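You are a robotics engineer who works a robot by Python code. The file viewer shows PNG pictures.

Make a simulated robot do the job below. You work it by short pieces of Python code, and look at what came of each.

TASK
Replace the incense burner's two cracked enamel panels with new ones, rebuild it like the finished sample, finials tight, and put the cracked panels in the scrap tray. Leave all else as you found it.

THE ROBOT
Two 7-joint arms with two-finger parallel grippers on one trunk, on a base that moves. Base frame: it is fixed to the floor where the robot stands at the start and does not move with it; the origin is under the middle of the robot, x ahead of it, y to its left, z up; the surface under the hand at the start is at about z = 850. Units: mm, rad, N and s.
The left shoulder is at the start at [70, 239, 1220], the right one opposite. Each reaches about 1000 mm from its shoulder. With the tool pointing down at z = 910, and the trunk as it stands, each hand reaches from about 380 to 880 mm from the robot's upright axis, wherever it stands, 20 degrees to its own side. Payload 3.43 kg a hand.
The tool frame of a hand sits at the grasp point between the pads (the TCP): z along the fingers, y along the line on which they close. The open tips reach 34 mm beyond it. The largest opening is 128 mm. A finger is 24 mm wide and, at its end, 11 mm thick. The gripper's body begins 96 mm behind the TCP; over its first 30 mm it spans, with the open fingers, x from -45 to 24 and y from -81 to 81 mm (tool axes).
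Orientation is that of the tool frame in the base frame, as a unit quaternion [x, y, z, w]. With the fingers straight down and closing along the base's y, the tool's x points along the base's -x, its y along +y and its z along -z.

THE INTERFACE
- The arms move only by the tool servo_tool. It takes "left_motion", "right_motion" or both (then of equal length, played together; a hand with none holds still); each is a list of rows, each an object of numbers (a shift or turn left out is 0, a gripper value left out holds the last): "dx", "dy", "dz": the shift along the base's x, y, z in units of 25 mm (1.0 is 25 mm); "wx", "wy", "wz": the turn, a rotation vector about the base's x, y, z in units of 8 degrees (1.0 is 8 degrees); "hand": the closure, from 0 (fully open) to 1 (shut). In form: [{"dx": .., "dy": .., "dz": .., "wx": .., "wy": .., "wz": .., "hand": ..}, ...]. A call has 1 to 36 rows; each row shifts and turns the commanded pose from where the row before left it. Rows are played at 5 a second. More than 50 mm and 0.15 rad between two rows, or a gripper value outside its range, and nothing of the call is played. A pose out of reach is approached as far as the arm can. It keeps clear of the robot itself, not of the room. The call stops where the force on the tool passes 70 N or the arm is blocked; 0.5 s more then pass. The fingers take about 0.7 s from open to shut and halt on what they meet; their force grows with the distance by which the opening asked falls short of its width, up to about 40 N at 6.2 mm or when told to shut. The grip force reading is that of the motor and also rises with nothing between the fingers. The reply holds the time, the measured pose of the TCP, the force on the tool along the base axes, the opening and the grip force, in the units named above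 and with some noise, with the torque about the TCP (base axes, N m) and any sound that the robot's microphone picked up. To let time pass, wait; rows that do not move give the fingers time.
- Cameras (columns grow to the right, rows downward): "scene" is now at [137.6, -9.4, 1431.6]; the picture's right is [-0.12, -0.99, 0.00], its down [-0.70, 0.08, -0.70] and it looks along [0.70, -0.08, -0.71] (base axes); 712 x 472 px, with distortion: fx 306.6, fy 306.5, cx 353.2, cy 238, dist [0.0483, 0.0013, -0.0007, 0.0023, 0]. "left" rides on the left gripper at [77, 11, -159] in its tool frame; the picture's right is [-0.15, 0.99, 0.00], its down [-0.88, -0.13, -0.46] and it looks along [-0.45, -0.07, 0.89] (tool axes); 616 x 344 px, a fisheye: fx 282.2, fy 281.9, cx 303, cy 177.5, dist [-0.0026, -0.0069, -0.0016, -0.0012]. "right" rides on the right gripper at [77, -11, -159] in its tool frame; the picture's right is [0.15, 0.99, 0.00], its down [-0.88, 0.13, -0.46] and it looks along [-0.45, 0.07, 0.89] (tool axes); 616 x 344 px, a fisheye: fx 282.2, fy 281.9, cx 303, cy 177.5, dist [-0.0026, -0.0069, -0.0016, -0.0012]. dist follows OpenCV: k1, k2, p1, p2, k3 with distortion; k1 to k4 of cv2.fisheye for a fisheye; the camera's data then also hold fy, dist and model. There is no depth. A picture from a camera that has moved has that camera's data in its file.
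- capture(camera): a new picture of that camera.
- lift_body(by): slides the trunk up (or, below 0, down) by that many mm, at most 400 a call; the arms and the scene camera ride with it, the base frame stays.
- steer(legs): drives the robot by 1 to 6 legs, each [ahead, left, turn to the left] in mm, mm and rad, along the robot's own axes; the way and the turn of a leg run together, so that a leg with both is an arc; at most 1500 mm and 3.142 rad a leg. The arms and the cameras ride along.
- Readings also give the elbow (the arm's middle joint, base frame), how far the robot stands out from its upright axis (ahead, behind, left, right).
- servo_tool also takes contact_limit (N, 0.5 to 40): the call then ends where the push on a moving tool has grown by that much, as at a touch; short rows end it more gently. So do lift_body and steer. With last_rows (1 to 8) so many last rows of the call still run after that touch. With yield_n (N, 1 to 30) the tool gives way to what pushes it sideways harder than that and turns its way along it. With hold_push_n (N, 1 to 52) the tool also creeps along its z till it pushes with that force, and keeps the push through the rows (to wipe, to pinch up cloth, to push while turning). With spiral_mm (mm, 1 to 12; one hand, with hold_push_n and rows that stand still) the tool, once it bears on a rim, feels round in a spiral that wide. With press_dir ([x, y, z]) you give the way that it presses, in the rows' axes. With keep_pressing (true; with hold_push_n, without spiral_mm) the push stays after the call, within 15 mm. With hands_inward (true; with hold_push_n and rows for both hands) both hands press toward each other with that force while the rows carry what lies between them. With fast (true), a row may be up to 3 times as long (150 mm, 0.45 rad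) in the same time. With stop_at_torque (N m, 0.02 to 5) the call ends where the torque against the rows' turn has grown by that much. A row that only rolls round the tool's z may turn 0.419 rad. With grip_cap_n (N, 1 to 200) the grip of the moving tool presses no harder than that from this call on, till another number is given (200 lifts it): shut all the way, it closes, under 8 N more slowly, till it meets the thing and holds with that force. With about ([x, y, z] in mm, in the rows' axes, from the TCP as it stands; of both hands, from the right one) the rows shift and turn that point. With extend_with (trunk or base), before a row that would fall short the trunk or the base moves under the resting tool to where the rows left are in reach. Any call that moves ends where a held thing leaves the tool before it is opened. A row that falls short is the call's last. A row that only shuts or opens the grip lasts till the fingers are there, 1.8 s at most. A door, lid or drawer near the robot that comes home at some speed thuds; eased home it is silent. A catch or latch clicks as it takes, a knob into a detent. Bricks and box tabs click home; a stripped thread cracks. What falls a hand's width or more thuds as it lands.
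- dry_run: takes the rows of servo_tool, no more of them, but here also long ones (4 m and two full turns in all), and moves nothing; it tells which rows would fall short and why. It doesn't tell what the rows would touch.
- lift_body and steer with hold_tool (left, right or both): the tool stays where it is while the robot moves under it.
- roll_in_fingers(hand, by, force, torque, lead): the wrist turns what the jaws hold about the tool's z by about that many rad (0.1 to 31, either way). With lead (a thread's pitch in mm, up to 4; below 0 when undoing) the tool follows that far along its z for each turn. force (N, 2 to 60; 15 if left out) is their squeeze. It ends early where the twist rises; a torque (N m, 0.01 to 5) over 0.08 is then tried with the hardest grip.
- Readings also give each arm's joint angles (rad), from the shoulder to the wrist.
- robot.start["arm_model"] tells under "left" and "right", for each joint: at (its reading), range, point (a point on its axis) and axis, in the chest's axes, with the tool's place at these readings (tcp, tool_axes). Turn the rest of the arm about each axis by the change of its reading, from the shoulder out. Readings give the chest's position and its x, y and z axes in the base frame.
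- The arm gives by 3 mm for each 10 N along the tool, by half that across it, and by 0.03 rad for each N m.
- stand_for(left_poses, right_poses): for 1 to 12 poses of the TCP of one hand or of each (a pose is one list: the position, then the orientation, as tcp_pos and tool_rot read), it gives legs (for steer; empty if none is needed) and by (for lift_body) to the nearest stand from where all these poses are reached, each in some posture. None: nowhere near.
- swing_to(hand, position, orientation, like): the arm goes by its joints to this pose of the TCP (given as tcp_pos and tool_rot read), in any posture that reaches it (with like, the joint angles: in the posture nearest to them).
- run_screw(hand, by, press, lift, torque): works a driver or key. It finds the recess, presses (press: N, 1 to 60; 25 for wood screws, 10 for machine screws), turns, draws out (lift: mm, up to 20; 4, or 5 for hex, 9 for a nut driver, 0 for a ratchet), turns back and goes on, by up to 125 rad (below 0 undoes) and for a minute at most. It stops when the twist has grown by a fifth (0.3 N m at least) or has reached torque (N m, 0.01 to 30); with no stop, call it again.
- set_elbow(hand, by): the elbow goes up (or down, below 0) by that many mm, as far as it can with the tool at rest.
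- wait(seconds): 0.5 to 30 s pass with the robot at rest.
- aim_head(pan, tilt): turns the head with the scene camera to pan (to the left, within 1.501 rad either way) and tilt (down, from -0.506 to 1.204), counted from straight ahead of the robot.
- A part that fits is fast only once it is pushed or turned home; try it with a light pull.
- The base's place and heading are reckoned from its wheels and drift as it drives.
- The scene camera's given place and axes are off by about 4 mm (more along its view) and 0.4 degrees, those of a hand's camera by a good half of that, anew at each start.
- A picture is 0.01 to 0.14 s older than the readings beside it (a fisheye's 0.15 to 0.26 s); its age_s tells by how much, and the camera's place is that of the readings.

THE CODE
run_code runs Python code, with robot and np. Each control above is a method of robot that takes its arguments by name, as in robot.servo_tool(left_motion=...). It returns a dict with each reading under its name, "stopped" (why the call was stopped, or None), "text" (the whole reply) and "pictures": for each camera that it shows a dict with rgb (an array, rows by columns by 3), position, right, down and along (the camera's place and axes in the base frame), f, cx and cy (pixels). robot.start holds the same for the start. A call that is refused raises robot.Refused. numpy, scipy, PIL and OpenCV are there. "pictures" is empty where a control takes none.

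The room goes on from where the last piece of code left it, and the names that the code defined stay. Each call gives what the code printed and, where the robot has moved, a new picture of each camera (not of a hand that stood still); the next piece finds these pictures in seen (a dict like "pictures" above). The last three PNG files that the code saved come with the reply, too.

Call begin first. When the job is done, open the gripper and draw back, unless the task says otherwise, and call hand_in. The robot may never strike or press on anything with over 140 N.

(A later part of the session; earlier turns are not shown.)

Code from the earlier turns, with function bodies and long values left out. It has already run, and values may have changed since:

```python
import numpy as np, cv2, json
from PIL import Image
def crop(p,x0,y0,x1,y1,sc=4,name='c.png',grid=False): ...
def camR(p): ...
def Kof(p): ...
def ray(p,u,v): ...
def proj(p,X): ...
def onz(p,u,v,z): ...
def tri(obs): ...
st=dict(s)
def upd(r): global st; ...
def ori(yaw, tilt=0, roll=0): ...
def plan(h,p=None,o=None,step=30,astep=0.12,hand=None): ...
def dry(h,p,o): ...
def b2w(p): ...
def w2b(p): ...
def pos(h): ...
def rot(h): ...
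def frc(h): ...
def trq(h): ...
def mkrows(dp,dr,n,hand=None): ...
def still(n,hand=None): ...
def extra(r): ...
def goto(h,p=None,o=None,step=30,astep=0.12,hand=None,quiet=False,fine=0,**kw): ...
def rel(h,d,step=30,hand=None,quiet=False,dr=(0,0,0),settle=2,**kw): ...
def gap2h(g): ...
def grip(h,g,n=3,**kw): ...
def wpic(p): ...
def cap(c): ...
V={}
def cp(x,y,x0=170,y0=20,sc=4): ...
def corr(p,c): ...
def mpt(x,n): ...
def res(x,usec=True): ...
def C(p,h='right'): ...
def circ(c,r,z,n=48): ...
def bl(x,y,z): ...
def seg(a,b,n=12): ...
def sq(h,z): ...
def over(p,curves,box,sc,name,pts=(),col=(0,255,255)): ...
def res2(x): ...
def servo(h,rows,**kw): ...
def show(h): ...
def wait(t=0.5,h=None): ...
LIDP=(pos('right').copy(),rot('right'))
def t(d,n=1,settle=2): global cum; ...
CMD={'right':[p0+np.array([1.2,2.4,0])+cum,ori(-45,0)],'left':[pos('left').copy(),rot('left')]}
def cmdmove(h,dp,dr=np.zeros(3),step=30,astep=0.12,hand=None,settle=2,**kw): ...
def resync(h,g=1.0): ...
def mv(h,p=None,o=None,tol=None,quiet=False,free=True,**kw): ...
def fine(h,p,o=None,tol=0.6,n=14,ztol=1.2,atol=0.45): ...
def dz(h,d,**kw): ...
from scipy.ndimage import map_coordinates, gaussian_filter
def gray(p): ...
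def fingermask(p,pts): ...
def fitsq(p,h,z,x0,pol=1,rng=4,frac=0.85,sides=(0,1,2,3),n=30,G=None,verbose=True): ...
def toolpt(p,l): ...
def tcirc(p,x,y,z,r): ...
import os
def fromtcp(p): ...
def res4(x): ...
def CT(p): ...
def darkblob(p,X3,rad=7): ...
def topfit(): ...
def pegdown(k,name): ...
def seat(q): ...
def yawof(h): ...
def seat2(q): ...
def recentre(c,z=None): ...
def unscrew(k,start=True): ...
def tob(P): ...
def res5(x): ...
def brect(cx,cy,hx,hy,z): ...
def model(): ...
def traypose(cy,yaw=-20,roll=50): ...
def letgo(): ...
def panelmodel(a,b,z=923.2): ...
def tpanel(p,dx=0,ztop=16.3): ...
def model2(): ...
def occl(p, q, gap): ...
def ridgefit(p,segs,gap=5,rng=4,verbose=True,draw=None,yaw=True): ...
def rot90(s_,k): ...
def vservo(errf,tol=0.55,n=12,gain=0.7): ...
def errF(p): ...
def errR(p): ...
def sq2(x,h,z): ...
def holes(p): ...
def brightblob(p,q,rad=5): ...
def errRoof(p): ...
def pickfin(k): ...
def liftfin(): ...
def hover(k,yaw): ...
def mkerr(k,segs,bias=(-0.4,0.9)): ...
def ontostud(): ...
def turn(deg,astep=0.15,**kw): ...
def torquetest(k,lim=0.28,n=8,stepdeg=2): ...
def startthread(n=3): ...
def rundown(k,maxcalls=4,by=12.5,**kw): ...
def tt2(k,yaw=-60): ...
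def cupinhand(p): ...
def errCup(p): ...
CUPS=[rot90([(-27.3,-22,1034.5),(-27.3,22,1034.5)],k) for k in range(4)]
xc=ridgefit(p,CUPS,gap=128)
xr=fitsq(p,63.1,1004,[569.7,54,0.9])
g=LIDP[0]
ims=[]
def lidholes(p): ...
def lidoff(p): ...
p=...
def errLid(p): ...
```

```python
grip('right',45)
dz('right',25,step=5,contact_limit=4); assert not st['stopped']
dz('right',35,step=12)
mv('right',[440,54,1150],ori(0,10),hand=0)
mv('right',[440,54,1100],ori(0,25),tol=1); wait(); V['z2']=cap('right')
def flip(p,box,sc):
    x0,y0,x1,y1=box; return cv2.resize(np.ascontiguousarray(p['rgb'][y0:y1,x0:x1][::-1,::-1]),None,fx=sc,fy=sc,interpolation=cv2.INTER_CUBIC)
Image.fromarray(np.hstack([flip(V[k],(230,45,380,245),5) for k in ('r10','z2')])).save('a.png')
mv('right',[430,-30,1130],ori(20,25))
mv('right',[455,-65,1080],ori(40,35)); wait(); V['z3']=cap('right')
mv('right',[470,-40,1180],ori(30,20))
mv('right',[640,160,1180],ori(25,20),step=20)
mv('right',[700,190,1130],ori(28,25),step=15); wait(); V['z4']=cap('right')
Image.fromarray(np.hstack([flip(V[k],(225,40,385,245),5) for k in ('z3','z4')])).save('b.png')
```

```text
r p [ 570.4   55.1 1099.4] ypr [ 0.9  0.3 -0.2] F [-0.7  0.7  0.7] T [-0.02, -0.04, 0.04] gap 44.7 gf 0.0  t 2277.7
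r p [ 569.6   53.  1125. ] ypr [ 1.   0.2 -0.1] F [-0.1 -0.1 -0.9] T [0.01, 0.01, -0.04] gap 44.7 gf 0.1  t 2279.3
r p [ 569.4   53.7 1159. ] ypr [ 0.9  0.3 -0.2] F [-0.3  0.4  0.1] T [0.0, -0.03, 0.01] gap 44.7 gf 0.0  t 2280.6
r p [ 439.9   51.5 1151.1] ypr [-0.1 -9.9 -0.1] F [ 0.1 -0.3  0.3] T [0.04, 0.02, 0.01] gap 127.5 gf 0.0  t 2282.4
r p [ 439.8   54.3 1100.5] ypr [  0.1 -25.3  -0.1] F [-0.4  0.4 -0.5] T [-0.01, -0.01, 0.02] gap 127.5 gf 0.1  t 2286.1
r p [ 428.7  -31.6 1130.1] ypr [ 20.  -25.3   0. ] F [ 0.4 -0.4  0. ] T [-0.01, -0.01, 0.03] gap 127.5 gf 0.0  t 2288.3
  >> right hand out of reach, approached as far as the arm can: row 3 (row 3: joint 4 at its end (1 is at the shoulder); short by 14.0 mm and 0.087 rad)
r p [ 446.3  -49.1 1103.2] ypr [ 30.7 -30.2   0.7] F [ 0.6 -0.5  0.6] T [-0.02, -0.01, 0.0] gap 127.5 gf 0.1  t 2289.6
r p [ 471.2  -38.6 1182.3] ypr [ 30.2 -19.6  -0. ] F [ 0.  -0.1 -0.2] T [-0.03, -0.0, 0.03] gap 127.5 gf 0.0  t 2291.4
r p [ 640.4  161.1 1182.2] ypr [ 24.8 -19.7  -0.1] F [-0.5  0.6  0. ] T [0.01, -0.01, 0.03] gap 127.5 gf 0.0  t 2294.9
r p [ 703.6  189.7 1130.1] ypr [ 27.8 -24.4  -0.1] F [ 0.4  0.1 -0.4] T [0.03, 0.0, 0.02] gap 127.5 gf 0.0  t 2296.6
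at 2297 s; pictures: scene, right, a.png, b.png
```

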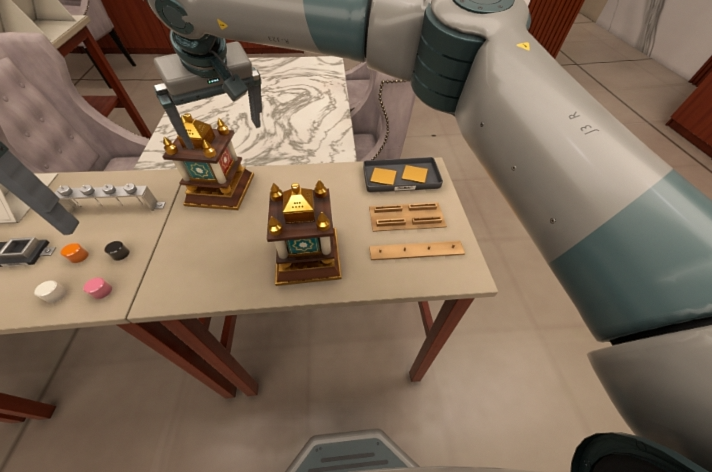

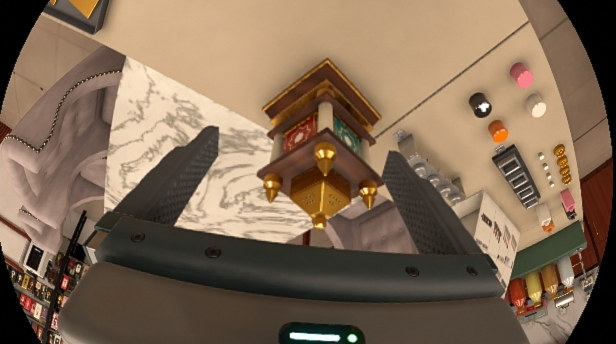

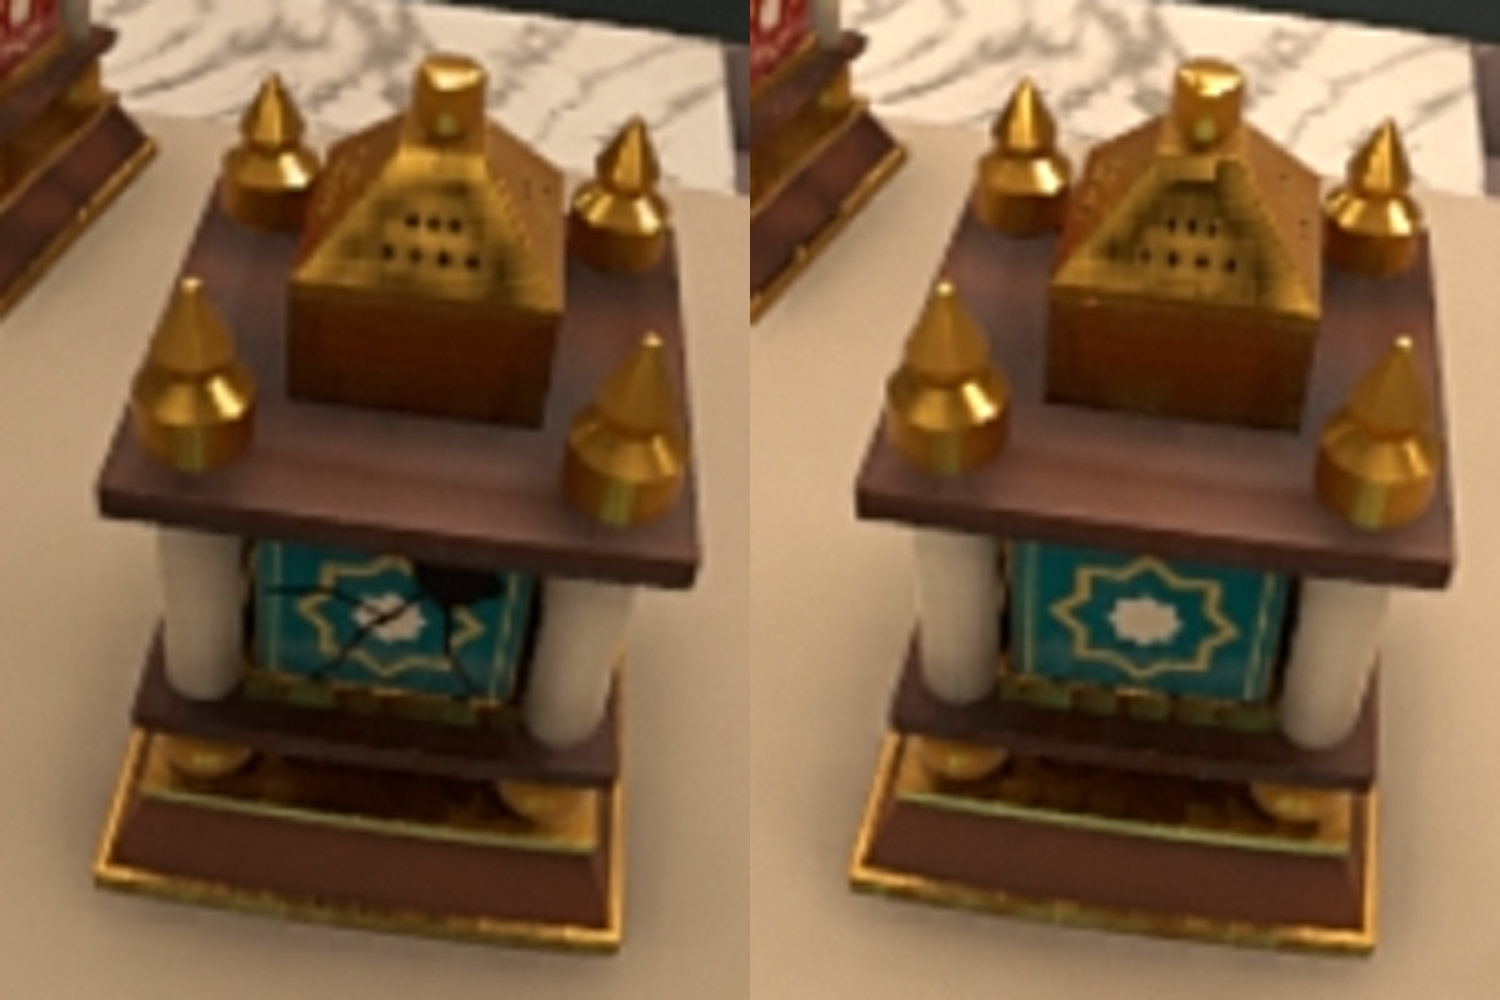

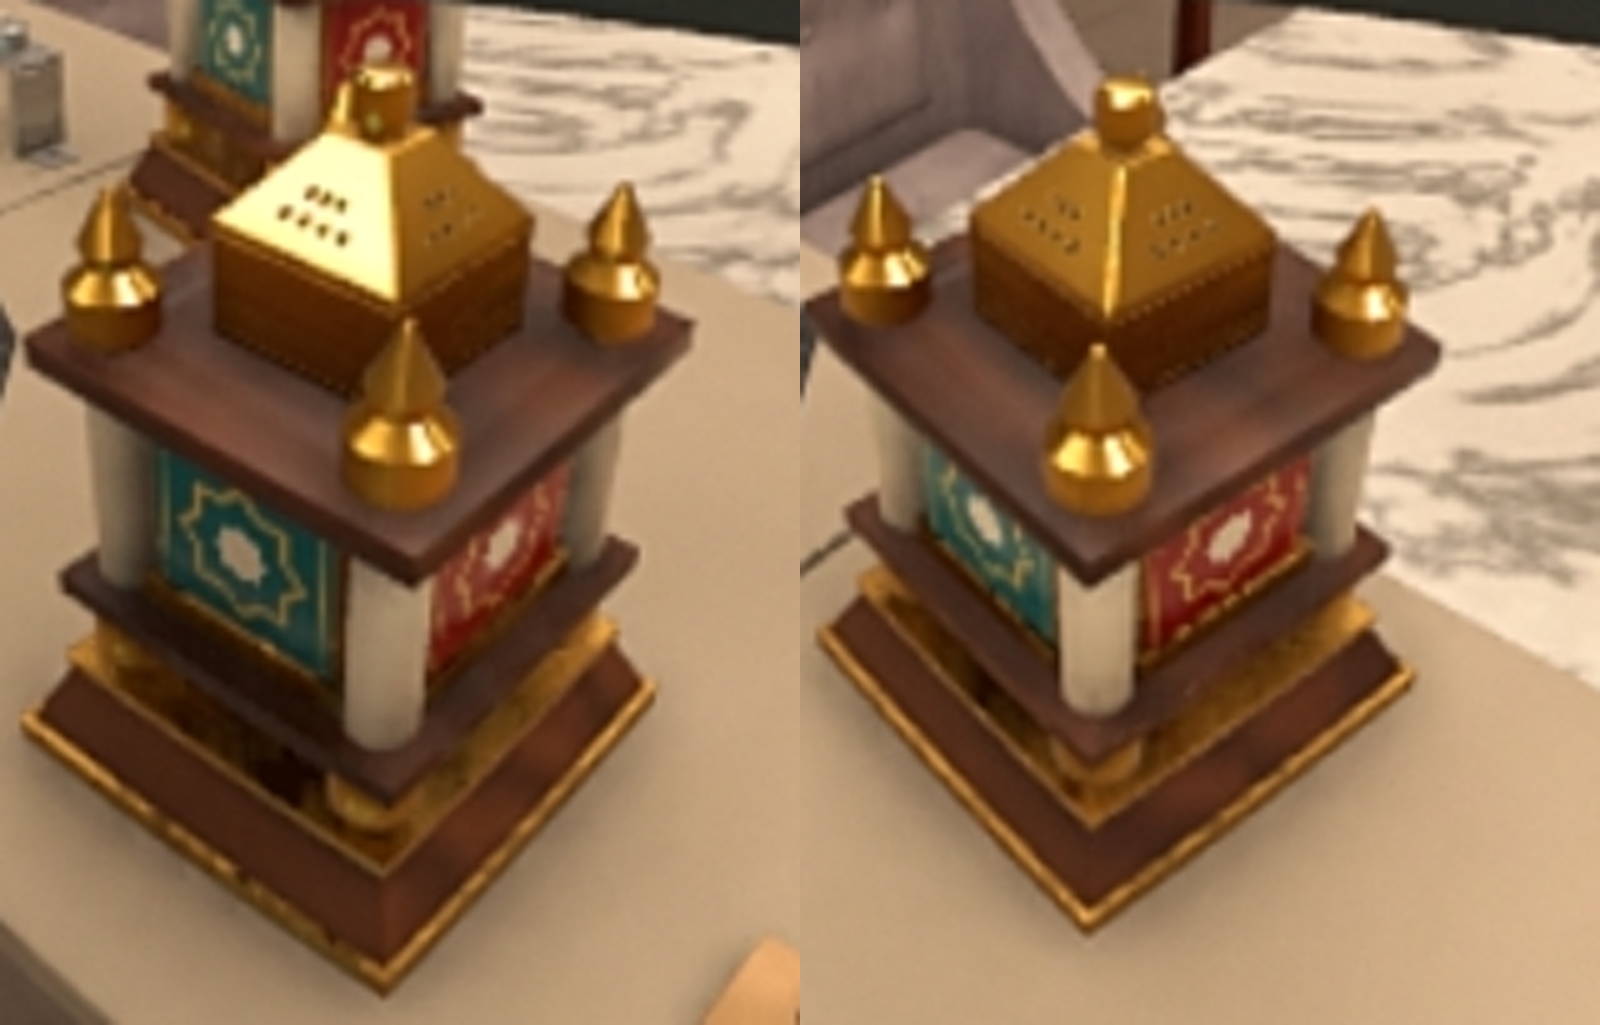

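```python
mv('right',[660,140,1200],ori(20,15),step=20)
mv('right',[470,-250,1200],ori(0,0),step=25,hand=0)
wait(1.0,'right'); show('left')
crop(cap('scene'),140,95,510,320,4,'a.png')
```

```text
r p [ 661.7  141.1 1197.6] ypr [ 19.9 -14.9   0.1] F [ 1.1 -0.6 -0.7] T [0.04, -0.04, -0.01] gap 127.5 gf 0.0  t 2298.6
r p [ 471.3 -250.7 1202.3] ypr [-0.   0.2 -0.1] F [-0.4  0.6 -0.7] T [-0.04, 0.01, -0.02] gap 127.5 gf 0.0  t 2303.0
r p [ 471.  -250.8 1202.4] ypr [-0.   0.2 -0.1] F [-0.1 -0.5 -0.6] T [0.03, -0.01, -0.06] gap 127.5 gf 0.1  t 2304.0
   meanF [ 0.  -0.3  0.1]
l p [ 449.9  420.  1160.2] ypr [-0.   0.1 -0.1] F [ 0.2  0.5 -1.2] T [0.01, -0.02, -0.01] gap 128.1 gf 0.1  t 2304.0
at 2304 s; pictures: scene, right, a.png
```

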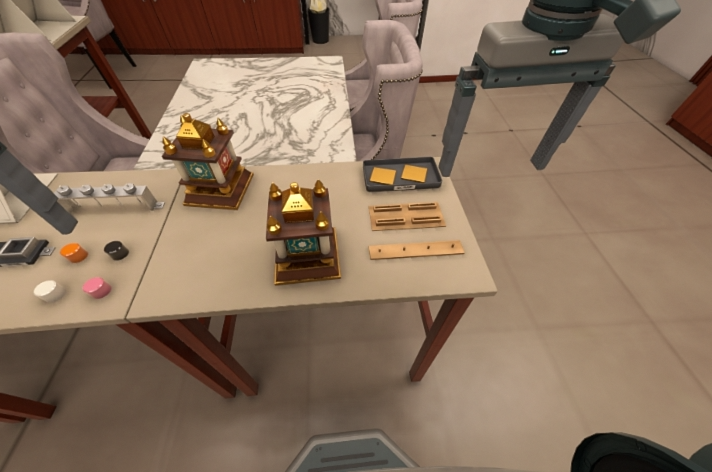

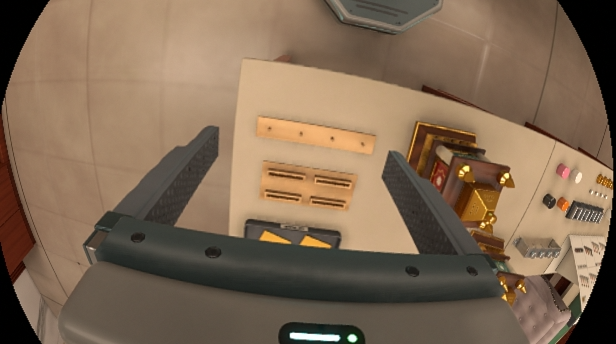

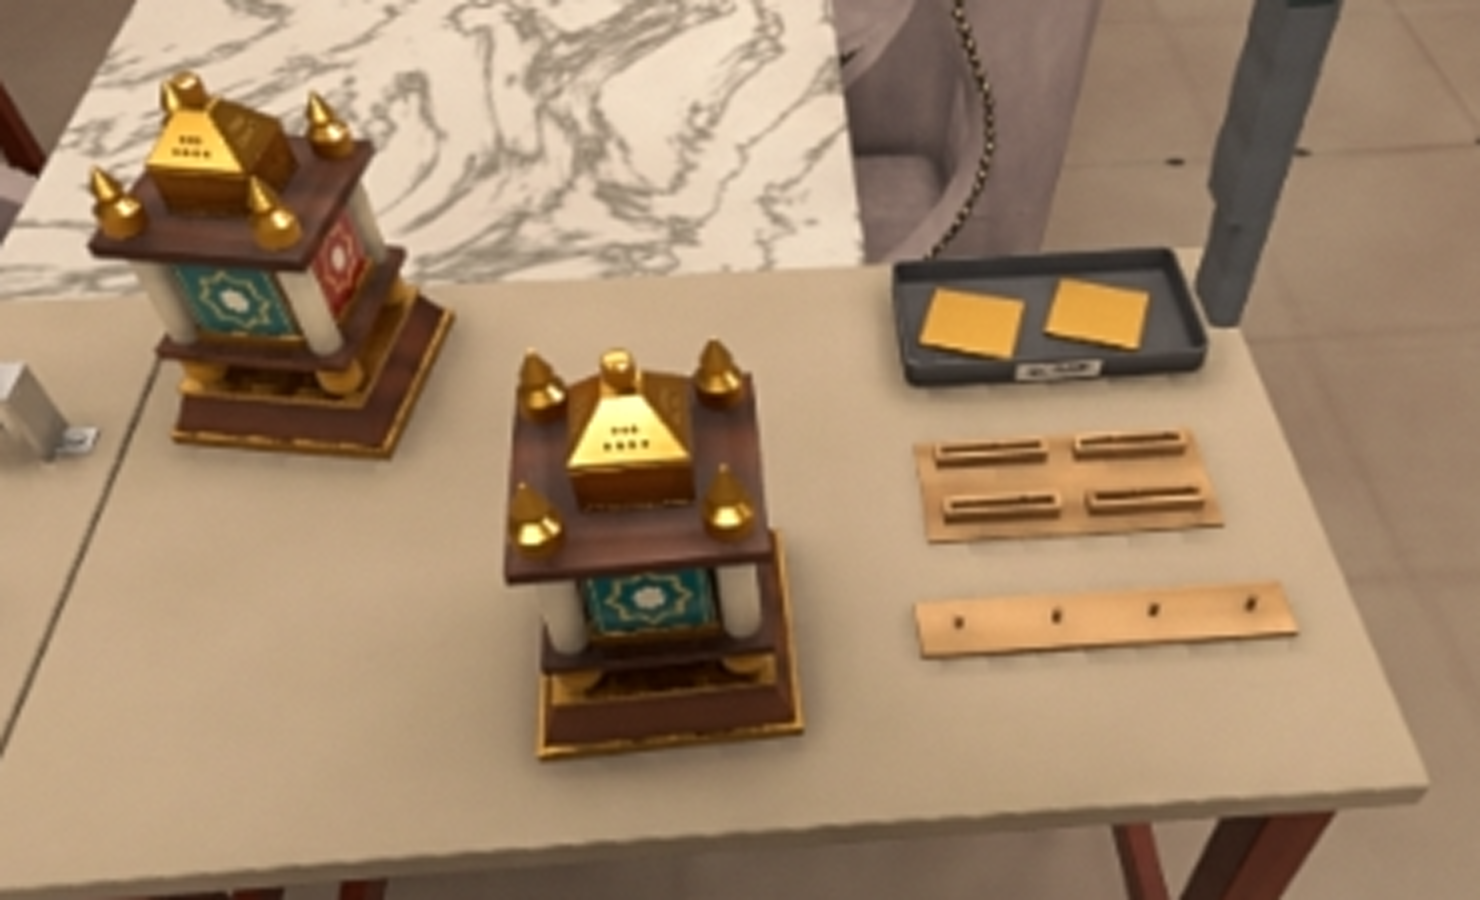

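Request:
hand_in()

```text
Handed in.
```

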